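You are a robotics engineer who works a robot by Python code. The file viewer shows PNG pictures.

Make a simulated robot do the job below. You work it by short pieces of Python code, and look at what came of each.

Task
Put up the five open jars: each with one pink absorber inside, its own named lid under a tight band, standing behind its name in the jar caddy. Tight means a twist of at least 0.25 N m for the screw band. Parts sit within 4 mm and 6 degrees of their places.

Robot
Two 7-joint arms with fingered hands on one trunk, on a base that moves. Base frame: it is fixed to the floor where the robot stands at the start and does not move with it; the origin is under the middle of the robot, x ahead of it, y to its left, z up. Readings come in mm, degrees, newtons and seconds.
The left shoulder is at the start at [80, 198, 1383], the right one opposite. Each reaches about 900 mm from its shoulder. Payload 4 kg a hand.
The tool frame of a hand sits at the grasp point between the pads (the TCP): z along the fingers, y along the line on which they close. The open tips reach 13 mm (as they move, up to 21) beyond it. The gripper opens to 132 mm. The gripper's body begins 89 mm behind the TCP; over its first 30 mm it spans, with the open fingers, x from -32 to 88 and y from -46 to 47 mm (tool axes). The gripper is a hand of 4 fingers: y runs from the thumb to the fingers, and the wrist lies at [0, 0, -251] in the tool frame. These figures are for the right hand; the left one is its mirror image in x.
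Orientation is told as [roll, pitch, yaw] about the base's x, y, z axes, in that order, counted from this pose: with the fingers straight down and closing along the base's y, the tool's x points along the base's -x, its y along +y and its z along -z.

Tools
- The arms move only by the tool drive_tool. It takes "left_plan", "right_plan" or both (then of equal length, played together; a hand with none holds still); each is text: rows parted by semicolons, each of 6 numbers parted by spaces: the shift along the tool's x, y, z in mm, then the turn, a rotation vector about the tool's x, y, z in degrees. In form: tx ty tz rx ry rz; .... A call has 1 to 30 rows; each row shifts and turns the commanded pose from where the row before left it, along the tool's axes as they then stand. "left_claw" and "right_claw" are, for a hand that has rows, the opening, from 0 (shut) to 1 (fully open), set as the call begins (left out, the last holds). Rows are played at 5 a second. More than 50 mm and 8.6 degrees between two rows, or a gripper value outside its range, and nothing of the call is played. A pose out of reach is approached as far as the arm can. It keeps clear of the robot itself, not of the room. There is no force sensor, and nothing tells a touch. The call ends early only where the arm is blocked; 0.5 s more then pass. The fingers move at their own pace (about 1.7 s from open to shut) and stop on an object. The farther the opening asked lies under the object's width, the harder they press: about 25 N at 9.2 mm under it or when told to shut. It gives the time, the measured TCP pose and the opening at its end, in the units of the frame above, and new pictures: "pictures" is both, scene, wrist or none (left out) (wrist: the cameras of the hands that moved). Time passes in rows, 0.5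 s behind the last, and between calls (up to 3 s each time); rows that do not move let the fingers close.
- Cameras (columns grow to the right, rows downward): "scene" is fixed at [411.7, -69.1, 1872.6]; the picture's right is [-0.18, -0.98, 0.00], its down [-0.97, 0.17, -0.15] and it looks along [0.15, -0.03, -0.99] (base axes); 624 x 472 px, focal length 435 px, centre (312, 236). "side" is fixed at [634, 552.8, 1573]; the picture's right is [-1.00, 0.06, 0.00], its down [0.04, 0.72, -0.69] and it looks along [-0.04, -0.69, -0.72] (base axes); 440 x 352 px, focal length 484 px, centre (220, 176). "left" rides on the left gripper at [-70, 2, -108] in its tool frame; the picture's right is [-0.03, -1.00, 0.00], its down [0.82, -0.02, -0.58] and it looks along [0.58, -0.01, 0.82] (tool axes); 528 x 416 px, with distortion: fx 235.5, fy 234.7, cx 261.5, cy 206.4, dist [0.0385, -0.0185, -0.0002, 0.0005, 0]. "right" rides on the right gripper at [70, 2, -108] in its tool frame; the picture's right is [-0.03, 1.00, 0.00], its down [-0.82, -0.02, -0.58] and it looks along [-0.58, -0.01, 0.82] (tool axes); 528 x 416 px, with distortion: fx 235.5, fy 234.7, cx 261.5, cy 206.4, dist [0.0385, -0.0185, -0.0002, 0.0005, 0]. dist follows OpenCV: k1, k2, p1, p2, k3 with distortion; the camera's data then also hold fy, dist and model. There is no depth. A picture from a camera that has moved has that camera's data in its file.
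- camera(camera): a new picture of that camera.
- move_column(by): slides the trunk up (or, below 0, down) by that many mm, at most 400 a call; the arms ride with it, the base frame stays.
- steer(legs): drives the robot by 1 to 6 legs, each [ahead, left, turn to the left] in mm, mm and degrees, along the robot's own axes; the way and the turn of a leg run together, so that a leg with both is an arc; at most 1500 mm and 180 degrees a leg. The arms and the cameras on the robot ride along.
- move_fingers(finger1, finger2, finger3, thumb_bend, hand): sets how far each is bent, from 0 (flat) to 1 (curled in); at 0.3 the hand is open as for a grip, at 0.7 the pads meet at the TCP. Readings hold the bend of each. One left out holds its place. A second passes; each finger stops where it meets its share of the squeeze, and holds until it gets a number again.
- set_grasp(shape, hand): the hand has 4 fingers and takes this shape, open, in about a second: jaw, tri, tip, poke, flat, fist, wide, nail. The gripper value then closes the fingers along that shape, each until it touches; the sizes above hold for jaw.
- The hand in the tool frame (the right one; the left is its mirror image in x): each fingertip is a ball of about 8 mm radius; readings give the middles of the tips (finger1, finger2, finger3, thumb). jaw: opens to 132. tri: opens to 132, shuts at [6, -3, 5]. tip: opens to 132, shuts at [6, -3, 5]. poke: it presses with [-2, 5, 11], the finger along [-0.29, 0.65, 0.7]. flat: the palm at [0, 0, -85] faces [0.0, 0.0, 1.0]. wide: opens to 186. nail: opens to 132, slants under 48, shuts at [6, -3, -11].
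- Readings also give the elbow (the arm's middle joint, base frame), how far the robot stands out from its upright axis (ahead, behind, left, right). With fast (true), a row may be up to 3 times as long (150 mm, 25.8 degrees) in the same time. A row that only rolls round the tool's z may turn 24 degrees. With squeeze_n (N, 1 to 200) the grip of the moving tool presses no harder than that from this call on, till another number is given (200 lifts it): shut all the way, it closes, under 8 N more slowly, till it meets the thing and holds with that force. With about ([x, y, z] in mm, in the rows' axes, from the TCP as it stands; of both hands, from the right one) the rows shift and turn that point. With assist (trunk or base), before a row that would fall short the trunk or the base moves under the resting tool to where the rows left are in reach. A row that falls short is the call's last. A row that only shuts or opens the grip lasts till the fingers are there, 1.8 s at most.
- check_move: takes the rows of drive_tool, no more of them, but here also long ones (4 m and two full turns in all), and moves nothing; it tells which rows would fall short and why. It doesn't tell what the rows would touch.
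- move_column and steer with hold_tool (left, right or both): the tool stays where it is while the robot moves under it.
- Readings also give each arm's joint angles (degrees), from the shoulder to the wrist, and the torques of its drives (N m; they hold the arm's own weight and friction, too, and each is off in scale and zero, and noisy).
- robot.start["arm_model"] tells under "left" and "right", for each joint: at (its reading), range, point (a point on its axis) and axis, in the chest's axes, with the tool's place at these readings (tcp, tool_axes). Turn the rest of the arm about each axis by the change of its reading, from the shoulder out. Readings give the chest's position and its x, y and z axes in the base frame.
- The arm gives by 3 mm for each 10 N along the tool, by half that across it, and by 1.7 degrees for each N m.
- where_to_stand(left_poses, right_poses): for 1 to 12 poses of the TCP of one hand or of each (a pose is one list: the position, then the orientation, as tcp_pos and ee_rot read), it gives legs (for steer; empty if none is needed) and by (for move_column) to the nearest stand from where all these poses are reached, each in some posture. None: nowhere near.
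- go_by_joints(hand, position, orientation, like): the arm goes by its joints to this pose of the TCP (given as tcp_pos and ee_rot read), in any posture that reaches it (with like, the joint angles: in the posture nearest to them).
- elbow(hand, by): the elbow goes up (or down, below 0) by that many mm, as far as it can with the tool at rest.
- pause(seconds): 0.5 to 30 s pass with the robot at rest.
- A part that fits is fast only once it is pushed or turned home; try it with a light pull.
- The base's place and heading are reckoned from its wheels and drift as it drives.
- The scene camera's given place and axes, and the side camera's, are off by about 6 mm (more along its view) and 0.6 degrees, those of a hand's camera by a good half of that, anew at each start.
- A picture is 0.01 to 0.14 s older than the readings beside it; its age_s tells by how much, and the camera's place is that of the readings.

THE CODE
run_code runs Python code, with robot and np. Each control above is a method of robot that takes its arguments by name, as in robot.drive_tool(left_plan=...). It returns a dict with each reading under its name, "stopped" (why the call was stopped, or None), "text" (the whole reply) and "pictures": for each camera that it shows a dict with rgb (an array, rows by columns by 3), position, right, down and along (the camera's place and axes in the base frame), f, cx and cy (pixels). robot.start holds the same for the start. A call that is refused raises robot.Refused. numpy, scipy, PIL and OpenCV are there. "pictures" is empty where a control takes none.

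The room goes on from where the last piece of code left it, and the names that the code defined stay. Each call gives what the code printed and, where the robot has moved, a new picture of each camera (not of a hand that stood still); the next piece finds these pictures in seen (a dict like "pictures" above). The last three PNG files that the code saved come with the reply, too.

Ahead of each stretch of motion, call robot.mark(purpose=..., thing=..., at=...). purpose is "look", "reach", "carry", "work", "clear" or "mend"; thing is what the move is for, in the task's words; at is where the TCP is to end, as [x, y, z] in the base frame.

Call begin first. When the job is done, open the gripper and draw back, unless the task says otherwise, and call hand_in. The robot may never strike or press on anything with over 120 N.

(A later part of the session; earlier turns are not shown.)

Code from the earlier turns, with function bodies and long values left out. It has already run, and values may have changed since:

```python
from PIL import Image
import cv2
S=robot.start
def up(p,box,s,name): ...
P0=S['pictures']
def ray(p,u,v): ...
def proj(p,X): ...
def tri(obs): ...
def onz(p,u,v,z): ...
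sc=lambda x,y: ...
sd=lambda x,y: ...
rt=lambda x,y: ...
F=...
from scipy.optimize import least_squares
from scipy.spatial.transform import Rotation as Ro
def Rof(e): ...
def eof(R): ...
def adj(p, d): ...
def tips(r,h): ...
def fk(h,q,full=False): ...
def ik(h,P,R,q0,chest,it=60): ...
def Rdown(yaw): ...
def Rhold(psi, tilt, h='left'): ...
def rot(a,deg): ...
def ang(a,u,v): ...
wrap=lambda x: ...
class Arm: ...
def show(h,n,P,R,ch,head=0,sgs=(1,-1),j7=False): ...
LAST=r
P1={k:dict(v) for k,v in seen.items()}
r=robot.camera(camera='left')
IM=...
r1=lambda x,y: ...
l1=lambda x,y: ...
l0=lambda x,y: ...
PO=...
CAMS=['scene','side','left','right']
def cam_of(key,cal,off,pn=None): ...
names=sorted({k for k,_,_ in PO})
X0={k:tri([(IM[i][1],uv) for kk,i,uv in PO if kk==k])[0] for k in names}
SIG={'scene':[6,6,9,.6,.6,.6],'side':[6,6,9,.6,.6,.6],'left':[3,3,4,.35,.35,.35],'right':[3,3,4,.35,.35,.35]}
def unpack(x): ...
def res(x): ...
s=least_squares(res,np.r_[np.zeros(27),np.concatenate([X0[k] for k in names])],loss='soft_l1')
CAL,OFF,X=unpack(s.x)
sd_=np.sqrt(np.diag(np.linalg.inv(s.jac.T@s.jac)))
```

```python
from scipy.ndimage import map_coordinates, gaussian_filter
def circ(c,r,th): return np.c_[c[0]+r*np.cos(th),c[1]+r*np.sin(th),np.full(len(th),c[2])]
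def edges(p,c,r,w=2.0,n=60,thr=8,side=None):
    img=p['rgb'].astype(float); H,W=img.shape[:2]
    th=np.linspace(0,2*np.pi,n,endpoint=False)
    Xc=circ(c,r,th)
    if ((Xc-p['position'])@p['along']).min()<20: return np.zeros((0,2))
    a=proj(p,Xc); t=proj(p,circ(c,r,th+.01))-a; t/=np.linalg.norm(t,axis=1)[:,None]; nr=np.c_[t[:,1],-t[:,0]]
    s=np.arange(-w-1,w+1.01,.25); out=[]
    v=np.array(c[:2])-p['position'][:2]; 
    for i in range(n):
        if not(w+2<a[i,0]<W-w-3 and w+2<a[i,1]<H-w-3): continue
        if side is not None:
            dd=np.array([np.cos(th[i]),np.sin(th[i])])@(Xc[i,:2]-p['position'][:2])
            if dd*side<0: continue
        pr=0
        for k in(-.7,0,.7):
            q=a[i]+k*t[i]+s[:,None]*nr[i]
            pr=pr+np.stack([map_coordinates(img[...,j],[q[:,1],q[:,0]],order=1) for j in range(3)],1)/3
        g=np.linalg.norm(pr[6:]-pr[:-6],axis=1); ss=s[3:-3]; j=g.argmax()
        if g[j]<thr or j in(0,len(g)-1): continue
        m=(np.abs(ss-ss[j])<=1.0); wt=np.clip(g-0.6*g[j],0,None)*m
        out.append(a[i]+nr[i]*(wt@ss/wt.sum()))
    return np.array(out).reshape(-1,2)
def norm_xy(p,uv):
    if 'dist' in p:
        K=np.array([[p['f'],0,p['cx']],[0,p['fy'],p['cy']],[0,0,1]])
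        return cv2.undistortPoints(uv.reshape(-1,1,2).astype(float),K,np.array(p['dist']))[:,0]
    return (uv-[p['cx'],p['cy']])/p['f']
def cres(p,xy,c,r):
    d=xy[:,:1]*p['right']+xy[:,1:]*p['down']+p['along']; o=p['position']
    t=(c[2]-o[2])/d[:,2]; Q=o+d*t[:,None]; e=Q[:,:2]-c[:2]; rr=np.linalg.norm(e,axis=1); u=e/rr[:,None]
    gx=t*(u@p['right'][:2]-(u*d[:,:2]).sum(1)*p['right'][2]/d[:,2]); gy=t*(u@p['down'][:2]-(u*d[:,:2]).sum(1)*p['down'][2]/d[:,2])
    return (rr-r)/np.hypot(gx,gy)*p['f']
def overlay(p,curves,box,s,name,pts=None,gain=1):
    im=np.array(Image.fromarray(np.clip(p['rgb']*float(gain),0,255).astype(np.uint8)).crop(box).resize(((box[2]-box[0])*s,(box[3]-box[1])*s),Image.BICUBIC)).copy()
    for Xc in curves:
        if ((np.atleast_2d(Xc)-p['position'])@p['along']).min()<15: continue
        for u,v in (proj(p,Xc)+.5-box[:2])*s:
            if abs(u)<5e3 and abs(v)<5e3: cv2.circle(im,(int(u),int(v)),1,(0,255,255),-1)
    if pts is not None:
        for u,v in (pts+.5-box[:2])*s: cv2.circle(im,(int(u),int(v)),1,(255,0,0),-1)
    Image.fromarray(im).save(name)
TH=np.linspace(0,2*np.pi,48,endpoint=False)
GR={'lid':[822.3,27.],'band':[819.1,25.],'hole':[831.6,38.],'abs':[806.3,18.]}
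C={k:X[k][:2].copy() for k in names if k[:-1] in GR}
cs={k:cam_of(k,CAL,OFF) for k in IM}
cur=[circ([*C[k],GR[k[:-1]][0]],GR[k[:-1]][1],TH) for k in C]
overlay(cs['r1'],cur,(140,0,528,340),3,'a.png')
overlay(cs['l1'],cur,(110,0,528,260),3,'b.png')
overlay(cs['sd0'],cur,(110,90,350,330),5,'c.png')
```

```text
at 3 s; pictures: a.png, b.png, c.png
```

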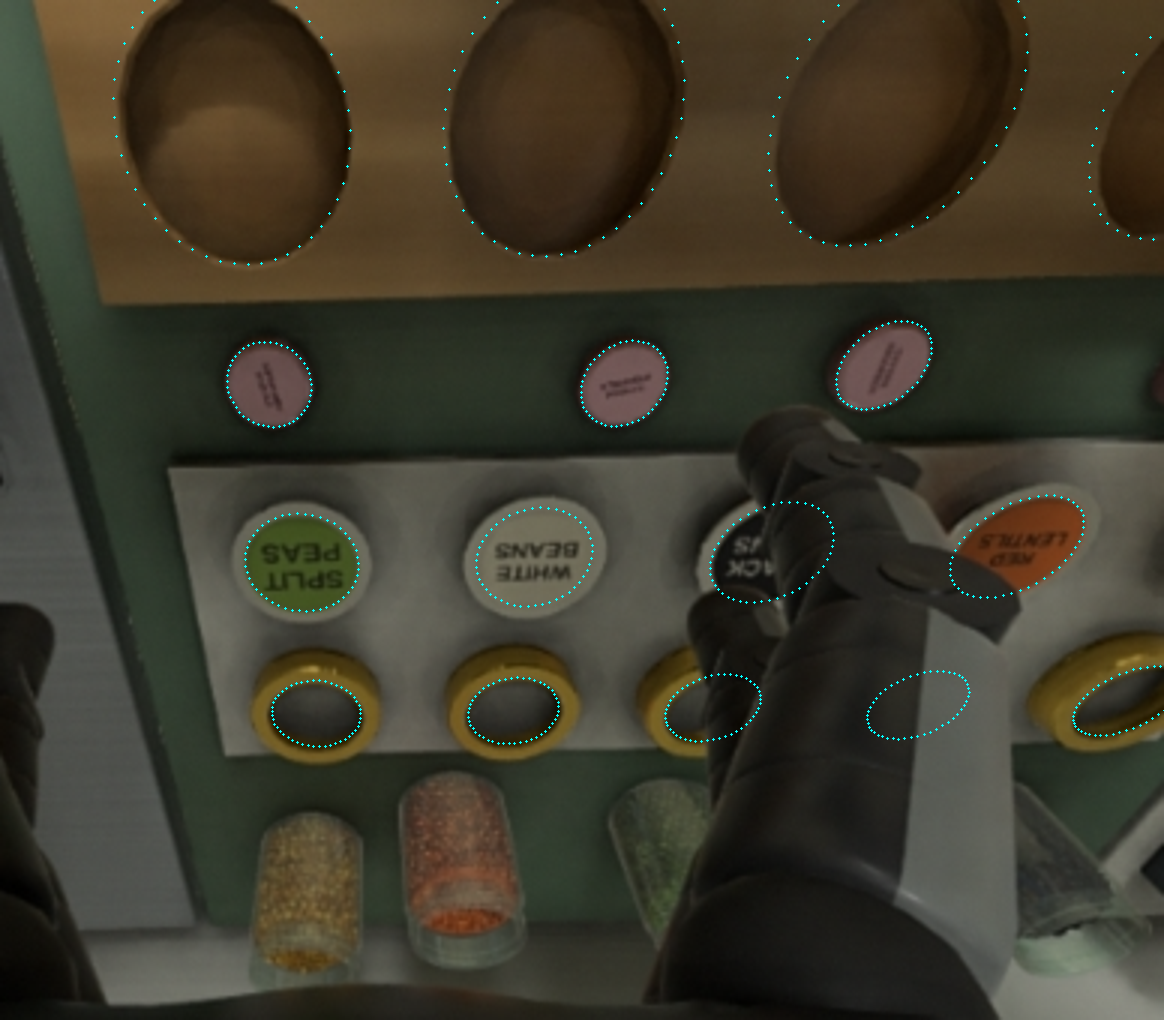

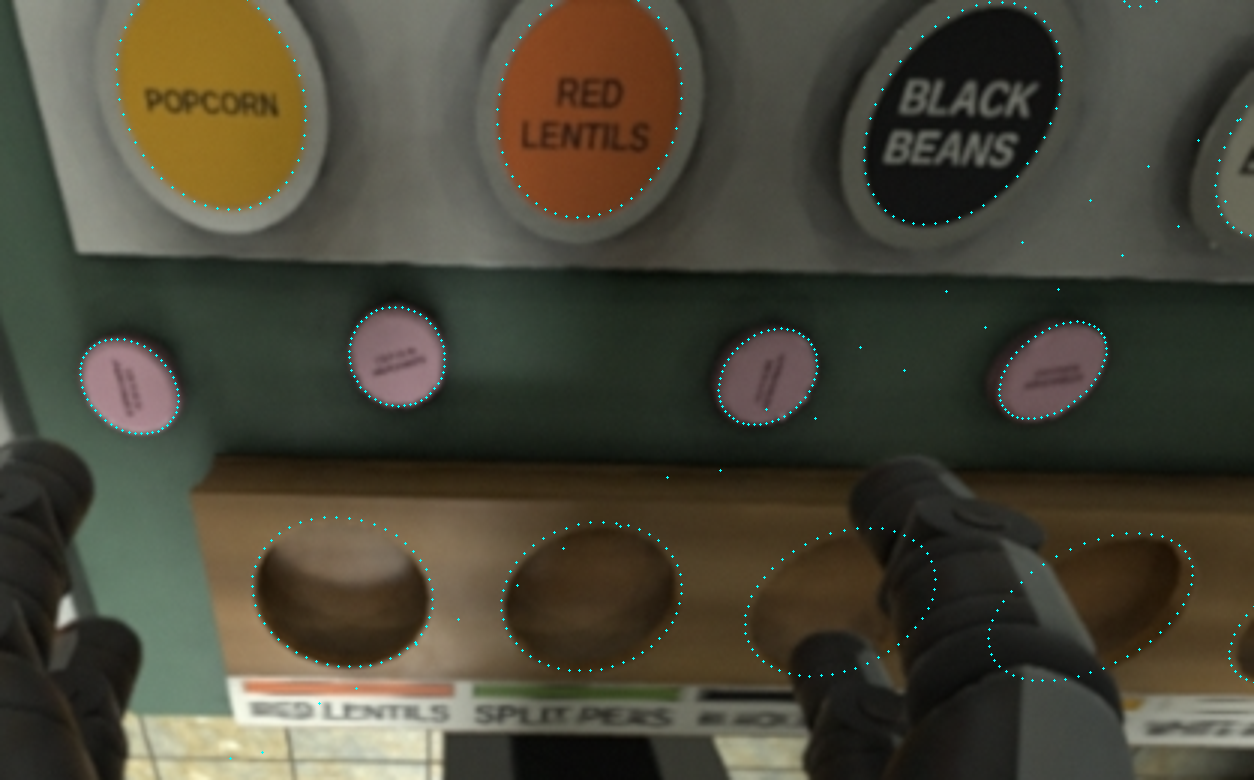

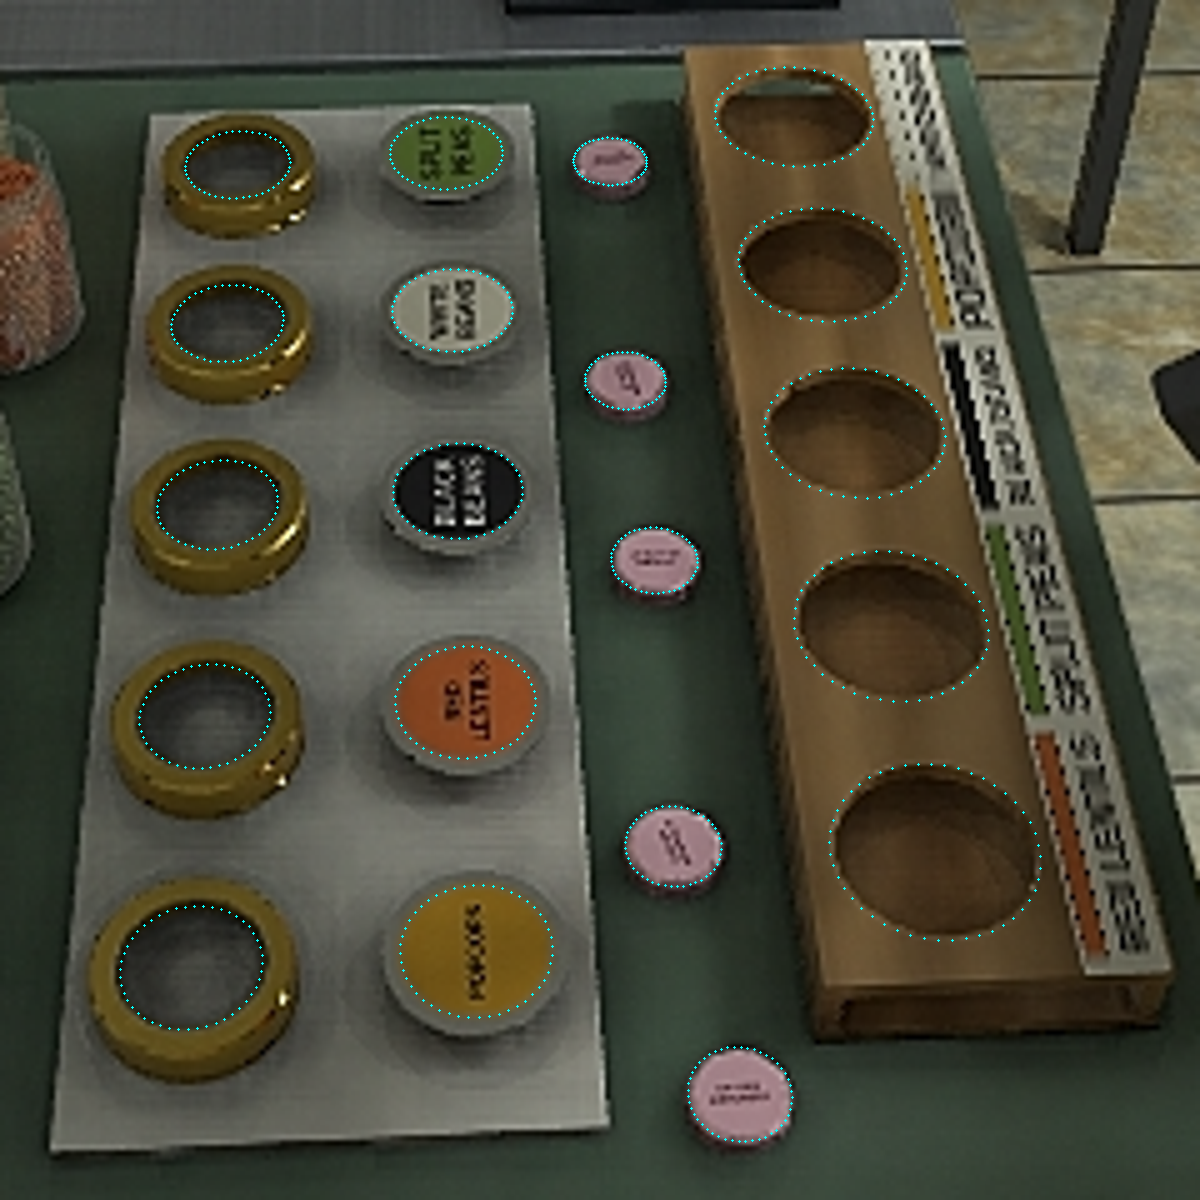

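```python
GR={'lid':[822.3,26.7],'band':[822.,25.5],'hole':[831.6,36.5],'abs':[806.3,18.]}
SIDE={'lid':None,'band':-1,'hole':-1,'abs':1}
GONE={}   # image key -> names not to use
PN={}
EXTRA=[]  # extra residual functions
def fingermask(p):
    g=p['rgb'].astype(float); v=g.max(2); sat=v-g.min(2)
    m=((v<75)&(sat<14)).astype(np.uint8)
    m=cv2.morphologyEx(m,cv2.MORPH_OPEN,np.ones((5,5),np.uint8))
    n,l,st,_=cv2.connectedComponentsWithStats(m); o=np.zeros_like(m)
    for i in range(1,n):
        if st[i,1]+st[i,3]>320 and st[i,4]>2000: o[l==i]=1
    return cv2.dilate(o,np.ones((7,7),np.uint8))
def collect(w=2.0):
    E=[]
    for key in IM:
        p=cam_of(key,CAL,OFF,PN); mk=fingermask(p) if 'dist' in p else None
        for k in C:
            if k in GONE.get(key,()): continue
            g=k[:-1]; c=np.r_[C[k],GR[g][0]]
            if 'dist' in p and np.linalg.norm(c-p['position'])>520: continue
            e=edges(p,c,GR[g][1],w,48,10 if g!='hole' else 6,SIDE[g])
            if mk is not None and len(e): e=e[(mk[e[:,1].astype(int),e[:,0].astype(int)]==0)&(e[:,1]<325)]
            if len(e)>=10:
                xy=norm_xy(p,e); rr=cres(p,xy,c,GR[g][1])
                if np.median(abs(np.diff(rr)))<0.35: E.append((key,k,xy))
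    return E
def BA(iters=2,w=2.0,verbose=True):
    global CAL,OFF,C,GR,PN,E
    for it in range(iters):
        E=collect(w); cn=list(C); gn=list(GR); wk=[k for k in IM if IM[k][0] in('left','right')]
        def un(x):
            cal={c:x[6*i:6*i+6] for i,c in enumerate(CAMS)}; off=x[24:27]; j=27
            cc={k:x[j+2*i:j+2*i+2] for i,k in enumerate(cn)}; j+=2*len(cn)
            gr={k:x[j+2*i:j+2*i+2] for i,k in enumerate(gn)}; j+=2*len(gn)
            pn={k:x[j+6*i:j+6*i+6] for i,k in enumerate(wk)}
            return cal,off,cc,gr,pn
        def rs(x):
            cal,off,cc,gr,pn=un(x); cs={k:cam_of(k,cal,off,pn) for k in IM}; o=[]
            for key,k,xy in E:
                g=k[:-1]; e=cres(cs[key],xy,np.r_[cc[k],gr[g][0]],gr[g][1])/0.3
                o.append(np.sign(e)*np.sqrt(np.log1p(e*e))*(0.6 if g=='lid' else 0.3))
            o+=[cal[c]/SIG[c] for c in CAMS]+[off/[3,3,.4]]+[pn[k]/[.4,.4,.4,.08,.08,.08] for k in wk]
            for f in EXTRA: o.append(f(cal,cs,cc,gr))
            return np.concatenate(o)
        x0=np.concatenate([CAL[c] for c in CAMS]+[OFF]+[C[k] for k in cn]+[GR[k] for k in gn]+[PN.get(k,np.zeros(6)) for k in wk])
        s=least_squares(rs,x0,x_scale='jac',max_nfev=12)
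        CAL,OFF,C,GR,PN=un(s.x)
    if verbose:
        sd=un(np.sqrt(np.diag(np.linalg.pinv(s.jac.T@s.jac))))
        print('cost',round(s.cost,1),len(s.fun))
        for c in CAMS: print(c,CAL[c].round(2),sd[0][c].round(2))
        print('off',OFF.round(2))
        for k in gn: print(k,GR[k].round(2),sd[3][k].round(2))
        print({k:C[k].round(1).tolist() for k in cn}); print('sd',sd[2][cn[0]].round(2))
        for k in wk: print(k,PN[k].round(2),sum(1 for e in E if e[0]==k))
import time; t=time.time(); BA(3); print(time.time()-t)
cs={k:cam_of(k,CAL,OFF,PN) for k in IM}
J={k[3]:X[k][:2].copy() for k in names if k[:3]=='jar'}
cur=[]
for k in J: cur+=[circ([*J[k],891],32,TH),circ([*J[k],799],34,TH)]
overlay(cs['sd0'],cur,(45,80,135,310),6,'a.png',gain=1.5)
overlay(cs['sc0'],cur,(190,75,415,165),6,'b.png',gain=1.8)
overlay(cs['r1'],cur,(215,245,330,335),10,'c.png',gain=1.5)
```

```text
cost 56.0 1702
scene [3.13 0.33 1.02 0.3  0.77 0.4 ] [4.11 4.85 4.91 0.27 0.22 0.2 ]
side [ 1.24  1.11  4.78 -0.03  0.31 -0.26] [3.57 3.12 5.14 0.13 0.2  0.21]
left [-1.45 -1.36  0.57  0.01 -0.01  0.03] [2.15 2.34 2.4  0.26 0.19 0.18]
right [-0.55  0.72 -2.91 -0.29  0.27 -0.03] [2.38 2.39 2.42 0.18 0.15 0.17]
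off [ 0.16  0.72 -0.22]
lid [824.77  26.73] [3.12 0.17]
band [823.83  26.7 ] [3.22 0.33]
hole [834.94  36.54] [3.09 0.27]
abs [808.46  17.16] [3.23 0.27]
{'abs0': [539.2, 142.9], 'abs1': [552.7, 39.7], 'abs2': [548.0, -101.2], 'abs3': [551.8, -207.5], 'abs4': [548.0, -358.6], 'band0': [729.0, 90.3], 'band1': [728.9, -19.8], 'band2': [728.6, -129.8], 'band3': [728.4, -240.1], 'band4': [728.3, -350.2], 'hole0': [461.6, 63.2], 'hole1': [461.6, -41.8], 'hole2': [461.4, -147.0], 'hole3': [461.2, -252.0], 'hole4': [461.0, -357.1], 'lid0': [628.9, 90.4], 'lid1': [628.7, -19.6], 'lid2': [628.5, -129.7], 'lid3': [628.2, -239.7], 'lid4': [628.1, -350.0]}
sd [2.51 2.54]
r0 [-0.05 -0.1  -0.08  0.01  0.    0.  ] 10
l0 [-0.05 -0.12 -0.07  0.03  0.   -0.02] 2
r1 [ 0.04  0.12  0.06 -0.02  0.01 -0.01] 8
l1 [ 0.03  0.09  0.08 -0.03 -0.    0.02] 7
26.802903652191162
at 3 s; pictures: a.png, b.png, c.png
```

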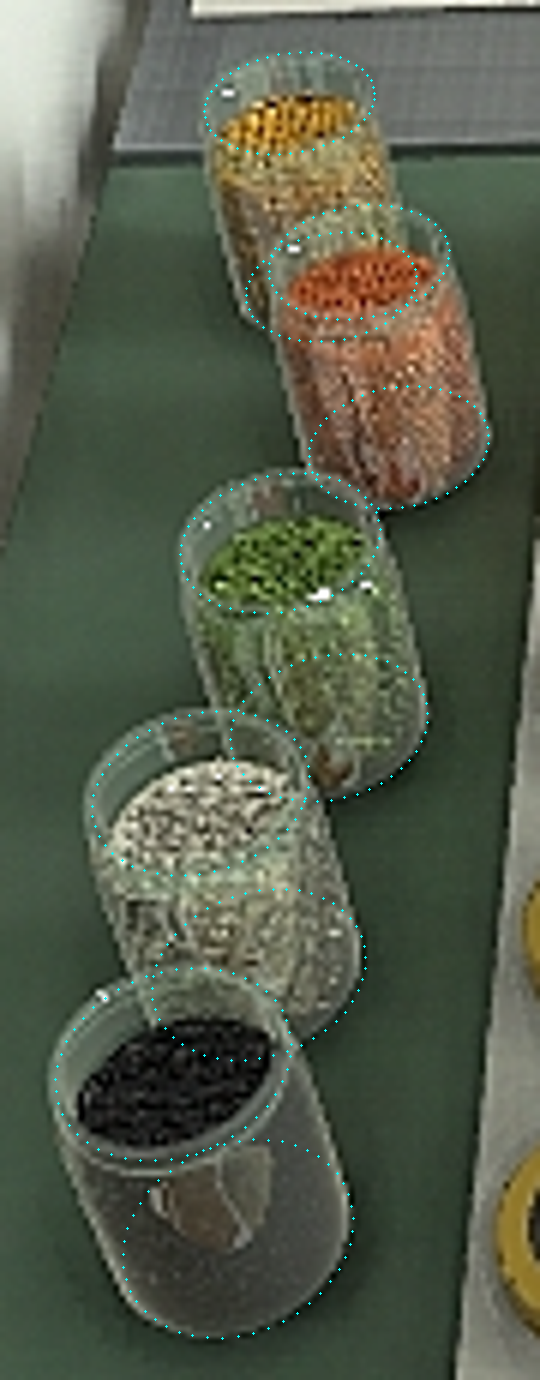

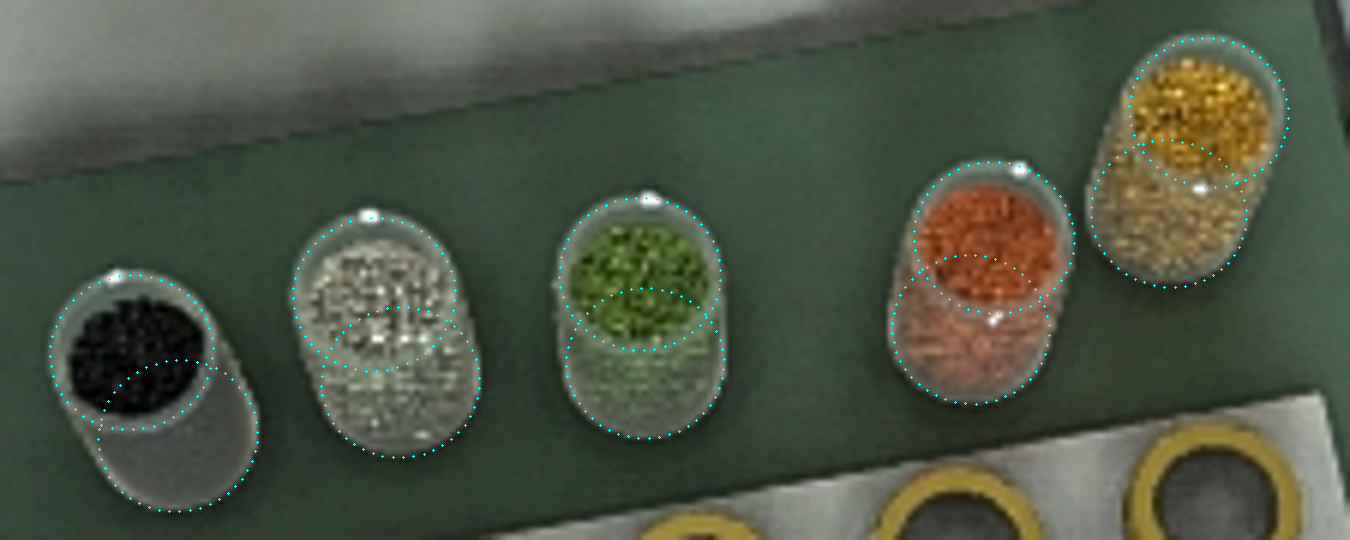

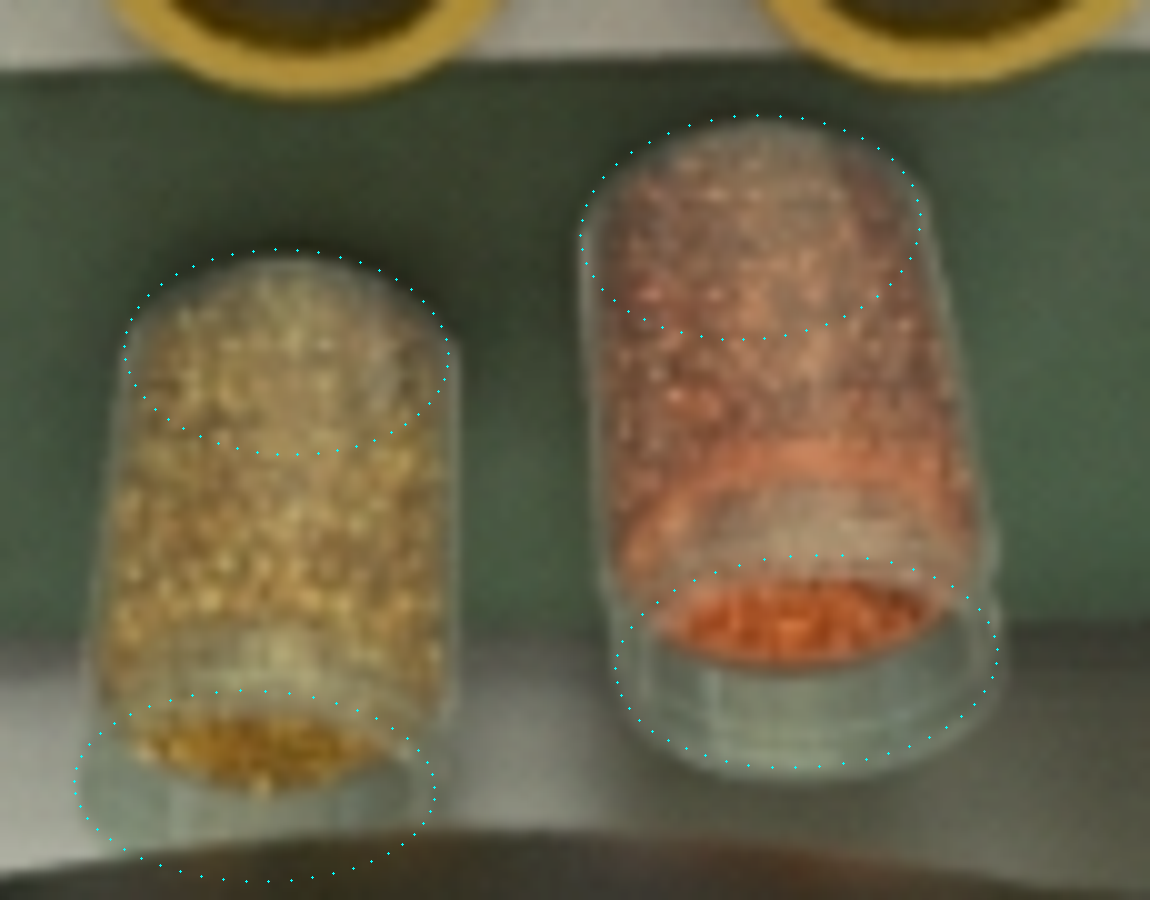

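```python
for uv in[(170,110),(290,89),(410,68)]: print(onz(cs['sc0'],*uv,800).round())
for uv in[(64,105),(20,263),(3,322)]: print(onz(cs['sd0'],*uv,800).round())
def onwall(p,xw,ys,zs):
    Y,Z=np.meshgrid(ys,zs); uv=proj(p,np.c_[np.full(Y.size,xw),Y.ravel(),Z.ravel()])
    g=p['rgb'].astype(np.float32).mean(2)
    return cv2.remap(g,uv[:,0].reshape(Y.shape).astype(np.float32),uv[:,1].reshape(Y.shape).astype(np.float32),cv2.INTER_LINEAR)
def gam(p,box,s,name,lo=30,hi=170):
    a=np.clip((p['rgb'].astype(float)-lo)/(hi-lo),0,1)*255
    im=Image.fromarray(a.astype(np.uint8)).crop(box); im.resize((im.width*s,im.height*s),Image.BICUBIC).save(name)
gam(P1['scene'],(0,0,624,160),2,'a.png',30,150)
gam(P1['side'],(0,0,160,352),3,'b.png',30,200)
gam(P0['side'],(0,0,160,352),3,'c.png',30,200)
```

```text
[969. 186. 800.]
[ 971. -131.  800.]
[ 973. -457.  800.]
[ 970. -455.  800.]
[973.  22. 800.]
[974. 141. 800.]
at 3 s; pictures: a.png, b.png, c.png
```

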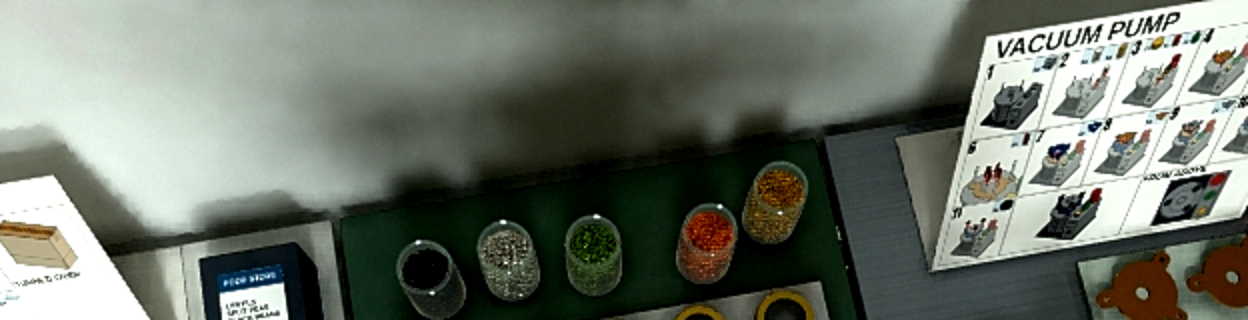

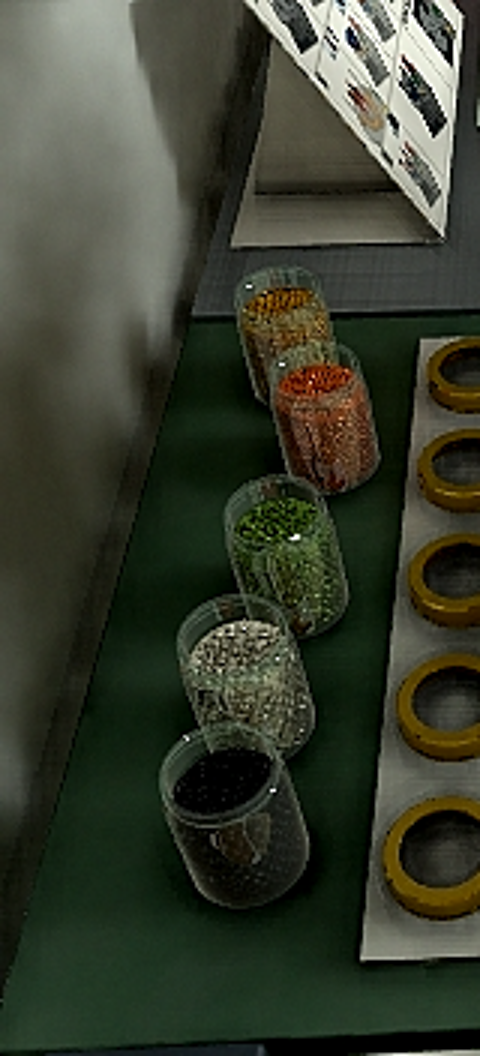

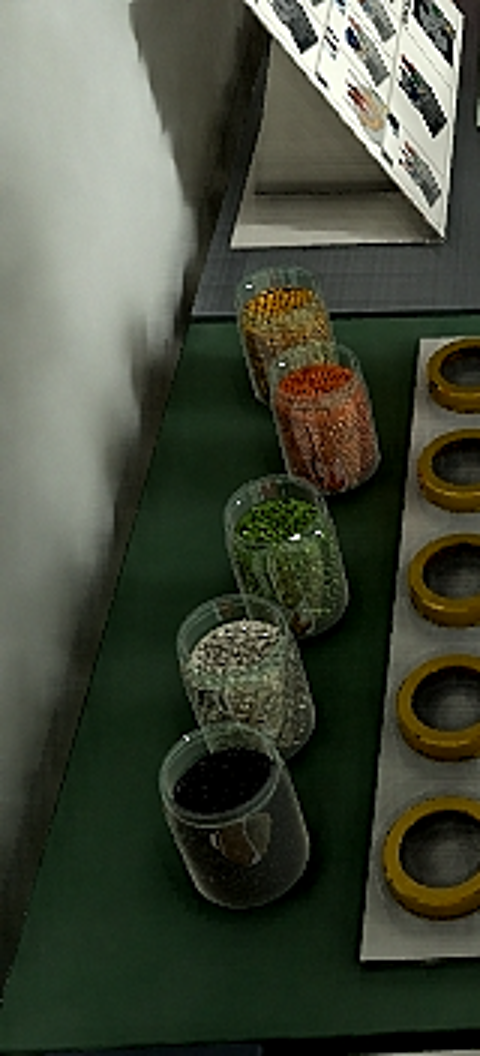

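```python
for xw in range(970,1100,10):
    ys=np.arange(-620,60,4.); zs=np.arange(830,960,4.)
    sc_=[]
    for Pp in(P0,P1):
        a=dict(cs['sc0']);a['rgb']=Pp['scene']['rgb'];b=dict(cs['sd0']);b['rgb']=Pp['side']['rgb']
        A=onwall(a,xw,ys,zs);B=onwall(b,xw,ys,zs); m=(A>5)&(B>5)
        Y,Z=np.meshgrid(ys,zs); uv=proj(a,np.c_[np.full(Y.size,xw),Y.ravel(),Z.ravel()]); m&=(uv[:,0]<470).reshape(m.shape)
        sc_.append(round(np.corrcoef(A[m],B[m])[0,1],3))
    print(xw,sc_)

def pose(h,r=None):
    r=r or LAST; return np.array(r[h+'_tcp_pos'],float),Rof(r[h+'_ee_rot'])
CMD={h:pose(h) for h in('left','right')}
def smooth(pts,rad):
    pts=[np.array(p,float) for p in pts]; out=[pts[0]]
    rad=np.broadcast_to(rad,(max(len(pts)-2,0),))
    for i in range(1,len(pts)-1):
        a,b,c=pts[i-1:i+2]; la,lc=np.linalg.norm(a-b),np.linalg.norm(c-b)
        ra=min(rad[i-1],la*(0.9 if i==1 else .5)); rc=min(rad[i-1],lc*(0.9 if i==len(pts)-2 else .5))
        p0=b+(a-b)/la*ra; p2=b+(c-b)/lc*rc
        for t in np.linspace(0,1,15): out.append((1-t)**2*p0+2*t*(1-t)*b+t*t*p2)
    out.append(pts[-1]); return np.array(out)
def path(P0_,R0_,wps,R1=None,yaw=None,rad=50,vmax=40,acc=12,v0=6,v1=4,rwin=(0,1),n=None,rmax=8.0):
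    """poses along a rounded polyline; turn either to R1 or by yaw deg about base z, within rwin of the way"""
    Q=smooth([P0_]+list(wps),rad); s=np.r_[0,np.cumsum(np.linalg.norm(np.diff(Q,axis=0),axis=1))]; L=max(s[-1],1e-6)
    rv=np.zeros(3)
    if yaw is not None: rv=np.array([0,0,np.radians(yaw)])
    elif R1 is not None: rv=Ro.from_matrix(R1@R0_.T).as_rotvec()
    Rfix=np.zeros(3)
    if yaw is not None and R1 is not None: Rfix=Ro.from_matrix(R1@(Ro.from_rotvec(rv).as_matrix()@R0_).T).as_rotvec()
    A=np.degrees(np.linalg.norm(rv)); g=np.linspace(0,L,400)
    u=np.clip((g/L-rwin[0])/(rwin[1]-rwin[0]),0,1); 
    v=np.minimum.reduce([np.full(400,vmax*1.),np.sqrt(v0**2+2*acc*g),np.sqrt(v1**2+2*acc*(L-g))])
    if A>0: v=np.minimum(v,rmax/np.maximum(A*np.gradient(u,g),1e-9))
    T=np.r_[0,np.cumsum(np.diff(g)/(.5*(v[1:]+v[:-1])))]; N=n or max(1,int(np.ceil(T[-1])))
    gs=np.interp(np.arange(1,N+1)/N*T[-1],T,g); us=np.interp(gs,g,u)
    return [(np.array([np.interp(a,s,Q[:,j]) for j in range(3)]),Ro.from_rotvec(Rfix*a/L).as_matrix()@Ro.from_rotvec(rv*b).as_matrix()@R0_) for a,b in zip(gs,us)]
def rows(P,R,poses):
    o=[]
    for p,r in poses:
        o.append(' '.join(f'{v:.3f}' for v in np.r_[R.T@(p-P),np.degrees(Ro.from_matrix(R.T@r).as_rotvec())])); P,R=p,r
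    return '; '.join(o)
import inspect
print([m for m in dir(robot) if not m.startswith('_')])
ps=path(*CMD['left'],[(539,143,900),(539,143,850)],R1=Rdown(0))
print(robot.check_move(left_plan=rows(*CMD['left'],ps))['text'])
```

```text
970 [np.float64(0.744), np.float64(0.749)]
980 [np.float64(0.811), np.float64(0.844)]
990 [np.float64(0.938), np.float64(0.953)]
1000 [np.float64(0.951), np.float64(0.972)]
1010 [np.float64(0.925), np.float64(0.961)]
1020 [np.float64(0.913), np.float64(0.955)]
1030 [np.float64(0.902), np.float64(0.951)]
1040 [np.float64(0.83), np.float64(0.924)]
1050 [np.float64(0.683), np.float64(0.875)]
1060 [np.float64(0.497), np.float64(0.779)]
1070 [np.float64(0.384), np.float64(0.703)]
1080 [np.float64(0.248), np.float64(0.591)]
1090 [np.float64(0.164), np.float64(0.441)]
['Refused', 'start']
left hand would fall short: row 5 (row 5: the arm would meet the robot's body; short by 21.0 mm and 0.0 degrees; another posture of the arm reaches the last pose; with assist the robot looks for a place from which the rows are in reach)
left fingertips at the last pose, as now bent (base frame): [[557.0, 217.0, 845.0], [521.0, 217.0, 845.0], [521.0, 69.0, 845.0], [557.0, 69.0, 845.0]]
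at 3 s; pictures: scene, side
```

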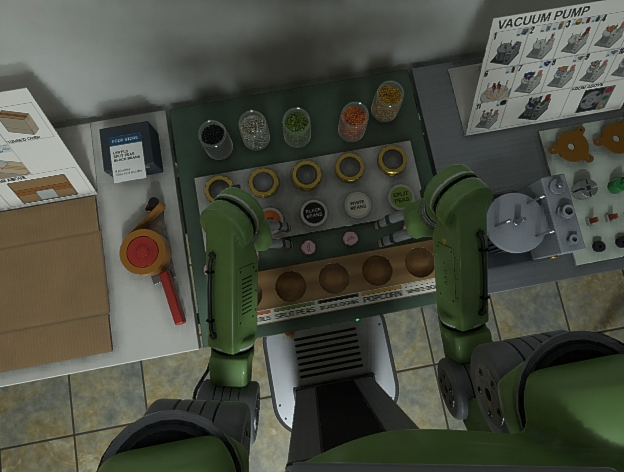

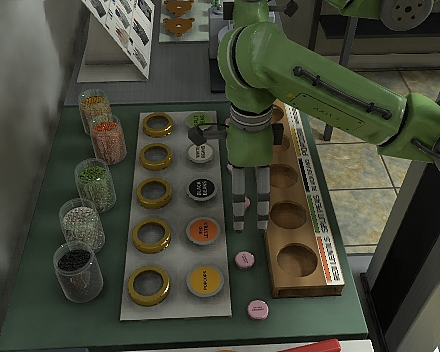

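```python
robot.mark(purpose="reach",thing="pink absorbers",at=[553,40,805])
for h in('left','right'):
    r=robot.set_grasp(shape='nail',hand=h)
LAST=r
for h in('left','right'): print(h,r[h+'_tcp_pos'],r[h+'_ee_rot'],r[h+'_grip_width'],r[h+'_bend'],r[h+'_fingertips'])
def chk(h,ps,start=None,k=None):
    k=k or int(np.ceil(len(ps)/29)); pp=ps[k-1::k]
    if (len(ps))%k: pp.append(ps[-1])
    t=robot.check_move(**{h+'_plan':rows(*(start or CMD[h]),pp)})['text']; print(h,len(ps),k,t.split('\n')[0]); return t
def chain(h,*segs,start=None):
    P,R=start or CMD[h]; out=[]
    for wps,kw in segs:
        out+=path(P,R,wps,**kw); P,R=out[-1]
    return out
chk('left',chain('left',([(553,40,900),(553,40,800)],dict(R1=Rdown(0))),([(553,40,900),(800,-22,950),(853,-22,950),(853,-22,900)],dict(yaw=90)),([(853,-22,950),(539,143,900),(539,143,800)],dict(yaw=90))))
chk('right',chain('right',([(548,-359,900),(548,-359,800)],dict(R1=Rdown(0))),([(548,-359,900),(800,-363,950),(869,-363,950),(869,-363,900)],dict(yaw=0)),([(869,-363,950),(552,-207,900),(552,-207,800)],dict(yaw=0))))
```

```text
left [558.6, 14.8, 977.6] [0.0, 0.2, -0.2] 131.9 [0.3, 0.3, 0.3, 0.3] [[-18.3, 73.7, 4.5], [17.2, 74.8, 4.6], [17.3, -74.0, 5.7], [-17.9, -74.1, 5.0]]
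right [524.2, -317.0, 1002.6] [0.1, 0.1, -0.3] 131.9 [0.3, 0.3, 0.3, 0.3] [[18.2, 74.2, 5.6], [-18.0, 73.9, 4.9], [-18.6, -73.9, 4.7], [17.8, -73.8, 5.6]]
left 37 2 every row is in reach
right 37 2 right hand would fall short: row 2 (row 2: the arm would meet the robot's body; short by 13.0 mm and 0.0 degrees; another posture of the arm reaches the last pose; with assist the robot looks for a place from which the rows are in reach)
at 5 s; pictures: scene, side
```

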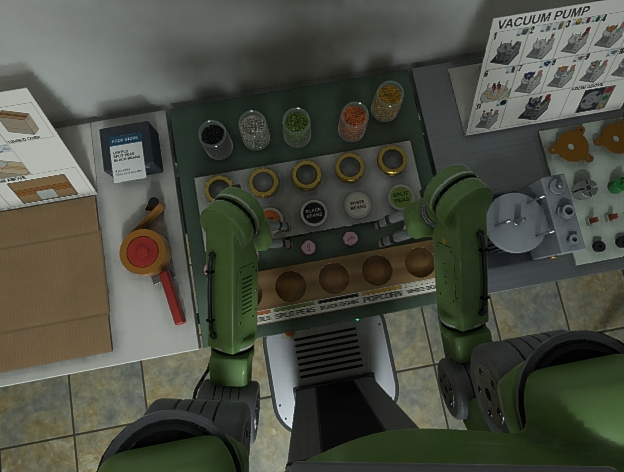

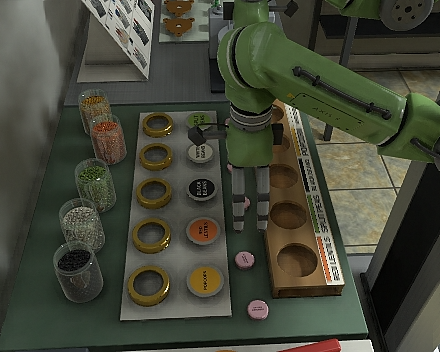

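```python
def status(r,hs=('left','right')):
    print('t',r['clock'],'stopped',r['stopped'],'chest',r['chest position'])
    for h in hs:
        P,R=pose(h,r)
        print(' ',h,r[h+'_tcp_pos'],r[h+'_ee_rot'],'err',(P-CMD[h][0]).round(1).tolist(),np.degrees(Ro.from_matrix(R@CMD[h][1].T).as_rotvec()).round(2).tolist(),'w',r[h+'_grip_width'],'\n    q',r[h+'_joint angles'],'tq',r[h+'_joint torques'],'\n    tips',r[h+'_fingertips'])
def drive(L=None,R=None,lc=None,rc=None,quiet=False,**kw):
    global LAST
    pl={h:list(p) for h,p in(('left',L),('right',R)) if p is not None}; n=max(len(p) for p in pl.values())
    for h in pl: pl[h]+=[pl[h][-1] if pl[h] else CMD[h]]*(n-len(pl[h]))
    cl={'left':lc,'right':rc}; m=int(np.ceil(n/30)); sz=int(np.ceil(n/m))
    for i in range(0,n,sz):
        a=dict(kw)
        for h in pl:
            a[h+'_plan']=rows(*CMD[h],pl[h][i:i+sz])
            if cl[h] is not None and i==0: a[h+'_claw']=float(np.clip(cl[h]/132,0,1))
        r=robot.drive_tool(**a); LAST=r
        for h in pl: CMD[h]=pl[h][i:i+sz][-1]
        extra=[l for l in r['text'].split('\n') if not l.startswith(('left_','right_','clock','trunk travel','robot x','stands out','chest'))]
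        if extra: print('NOTE',extra)
        if r['stopped']:
            status(r,list(pl))
            for h in pl: CMD[h]=pose(h,r)
            raise RuntimeError('stopped: '+str(r['stopped']))
    if not quiet: status(r,list(pl))
    return r
def both(aL,kL,aR,kR):
    n=max(len(path(*CMD['left'],aL,**kL)),len(path(*CMD['right'],aR,**kR)))
    return path(*CMD['left'],aL,n=n,**kL),path(*CMD['right'],aR,n=n,**kR)
CMD={h:pose(h) for h in('left','right')}
tL=np.r_[C['abs1']+[-6,3],850]; tR=np.r_[C['abs3']+[6,3],850]
pl,pr=both([tL+[0,0,40],tL],dict(R1=Rdown(0)),[tR+[0,0,50],tR],dict(R1=Rdown(0)))
chk('left',pl);chk('right',pr)
robot.mark(purpose="reach",thing="pink absorbers",at=[float(tL[0]),float(tL[1]),803])
r=drive(pl,pr,lc=45,rc=45,squeeze_n=5)
print(r['left_bend'],r['right_bend'])
```

```text
left 8 1 every row is in reach
right 8 1 every row is in reach
NOTE ["left joints allow a turn about the tool's z of: [50.0, -310.0]", "right joints allow a turn about the tool's z of: [120.0, -240.0]"]
t 7.9 stopped None chest [193.8, -115.3, 1344.3]
  left [546.5, 42.0, 850.9] [0.0, 0.2, -0.2] err [-0.2, -0.7, 0.9] [0.0, 0.2, -0.2] w 43.0 
    q [-7.9, -47.1, 67.4, 79.7, 136.5, 124.4, -125.6] tq [-0.69, 2.94, 8.74, 6.84, 0.03, -0.16, -0.18] 
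    tips [[-17.9, 29.4, -11.2], [18.1, 29.3, -11.2], [17.5, -29.6, -11.2], [-17.7, -30.7, -10.2]]
  right [557.3, -206.7, 853.0] [0.1, 0.1, -0.3] err [-0.5, -2.2, 3.0] [0.1, 0.1, -0.3] w 47.1 
    q [-21.0, -33.1, 53.3, 85.1, 130.8, 133.4, 61.8] tq [0.01, 3.24, 8.45, 8.28, -0.03, -0.02, 0.04] 
    tips [[17.5, 30.7, -11.1], [-18.2, 30.2, -10.9], [-18.5, -29.6, -10.7], [18.5, -31.0, -10.5]]
[0.6, 0.6, 0.6, 0.43] [0.6, 0.6, 0.6, 0.44]
at 8 s; pictures: scene, right, left, side
```

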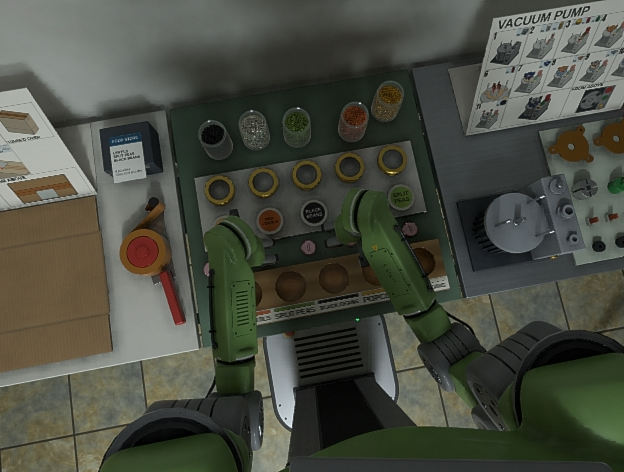

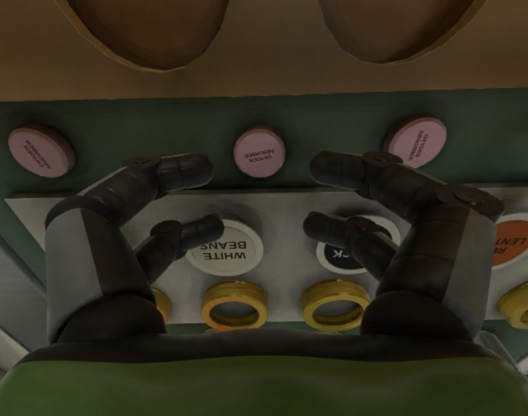

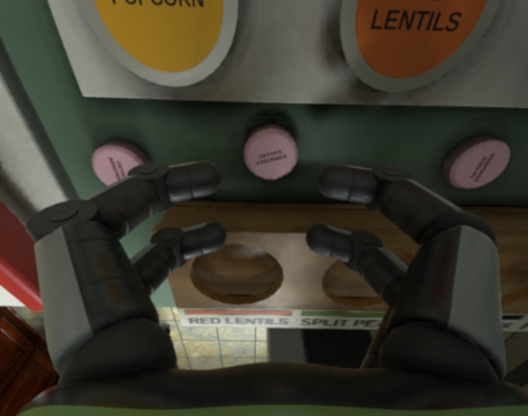

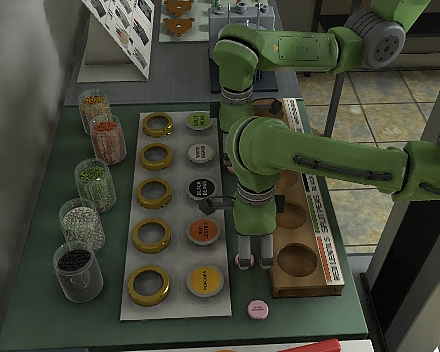

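```python
CT={}
for h in('left','right'):
    p=P0[h]; P,R=pose(h,S); A=np.c_[p['right'],p['down'],p['along']]
    print(h,(R.T@(p['position']-P)).round(1),(R.T@A).T.round(3).tolist())
    for Pp,rr in((P1,None),):pass
    sx=-1 if h=='left' else 1
def tcp_from_cam(h,p):
    A=np.c_[p['right'],p['down'],p['along']]; R=A@CT[h][1].T; return np.array(p['position'])-R@CT[h][0],R
for h in('left','right'):
    p=P0[h]; P,R=pose(h,S); A=np.c_[p['right'],p['down'],p['along']]
    CT[h]=(np.array([-70. if h=='left' else 70.,2,-108]),R.T@A)
    P,R=tcp_from_cam(h,seen[h]); print(h,P.round(1),eof(R).round(2),CMD[h][0])
IM['l2']=('left',dict(seen['left']),0); IM['r2']=('right',dict(seen['right']),0)
BA(2,w=3)
def sphere(p,c,r):
    d=c-p['position']; L=np.linalg.norm(d); d=d/L; a=np.cross(d,[.3,.2,1]); a/=np.linalg.norm(a); b=np.cross(d,a)
    return c+r*L/np.sqrt(L*L-r*r)*(np.cos(TH)[:,None]*a+np.sin(TH)[:,None]*b)
for h,k,nm in(('left','l2','a.png'),('right','r2','b.png')):
    p=cam_of(k,CAL,OFF); P,R=tcp_from_cam(h,IM[k][1]); T=P+np.array(LAST[h+'_fingertips'])@R.T
    overlay(p,[sphere(p,t,8) for t in T]+[circ([*C[a],GR['abs'][0]],GR['abs'][1],TH) for a in('abs1','abs3')],(140,110,400,290),5,nm,gain=1.8)
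```

```text
left [ -68.     2.6 -107.1] [[-0.027, -1.0, 0.001], [0.815, -0.023, -0.578], [0.578, -0.015, 0.816]]
right [  70.3    1.9 -108.7] [[-0.023, 1.0, 0.001], [-0.816, -0.018, -0.578], [-0.578, -0.014, 0.816]]
left [546.5  42.8 850.1] [-0.    0.01 -0.24] [546.7069793  42.6644089 850.       ]
right [ 556.4 -204.9  852.9] [-0.03  0.18 -0.31] [ 557.80298854 -204.50607799  850.        ]
cost 198.5 1903
scene [3.21 0.15 1.49 0.3  0.75 0.32] [4.12 4.85 3.34 0.27 0.22 0.18]
side [ 2.68  1.82  5.42  0.02  0.21 -0.28] [3.58 3.   3.51 0.13 0.2  0.19]
left [-2.42 -0.87  0.87  0.12  0.18  0.04] [2.06 2.25 2.32 0.2  0.16 0.17]
right [-1.55  1.46 -2.15 -0.28  0.38 -0.07] [2.09 2.29 2.37 0.14 0.15 0.16]
off [-0.13  0.74 -0.22]
lid [825.27  26.73] [2.52 0.09]
band [824.42  26.7 ] [2.55 0.25]
hole [835.32  36.59] [2.52 0.2 ]
abs [808.77  17.14] [2.58 0.25]
{'abs0': [539.3, 142.6], 'abs1': [552.8, 39.6], 'abs2': [548.3, -101.2], 'abs3': [552.3, -207.4], 'abs4': [548.7, -358.4], 'band0': [728.8, 90.5], 'band1': [728.8, -19.5], 'band2': [728.9, -129.5], 'band3': [728.7, -239.7], 'band4': [728.5, -349.6], 'hole0': [461.5, 63.0], 'hole1': [461.8, -41.9], 'hole2': [461.8, -147.1], 'hole3': [461.7, -252.1], 'hole4': [461.8, -357.1], 'lid0': [628.9, 90.3], 'lid1': [628.9, -19.4], 'lid2': [628.8, -129.5], 'lid3': [628.6, -239.3], 'lid4': [628.5, -349.6]}
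sd [2.28 2.16]
r0 [ 0.04 -0.09 -0.22 -0.02  0.01 -0.02] 10
l0 [ 0.03 -0.15 -0.13  0.04  0.02 -0.01] 2
r1 [ 0.38  0.03  0.03 -0.01  0.07 -0.  ] 7
l1 [ 0.15  0.1  -0.03 -0.01 -0.    0.02] 6
l2 [-0.23  0.04  0.17 -0.02 -0.01 -0.01] 3
r2 [-0.44  0.08  0.17  0.01 -0.07  0.02] 4
at 8 s; pictures: a.png, b.png
```

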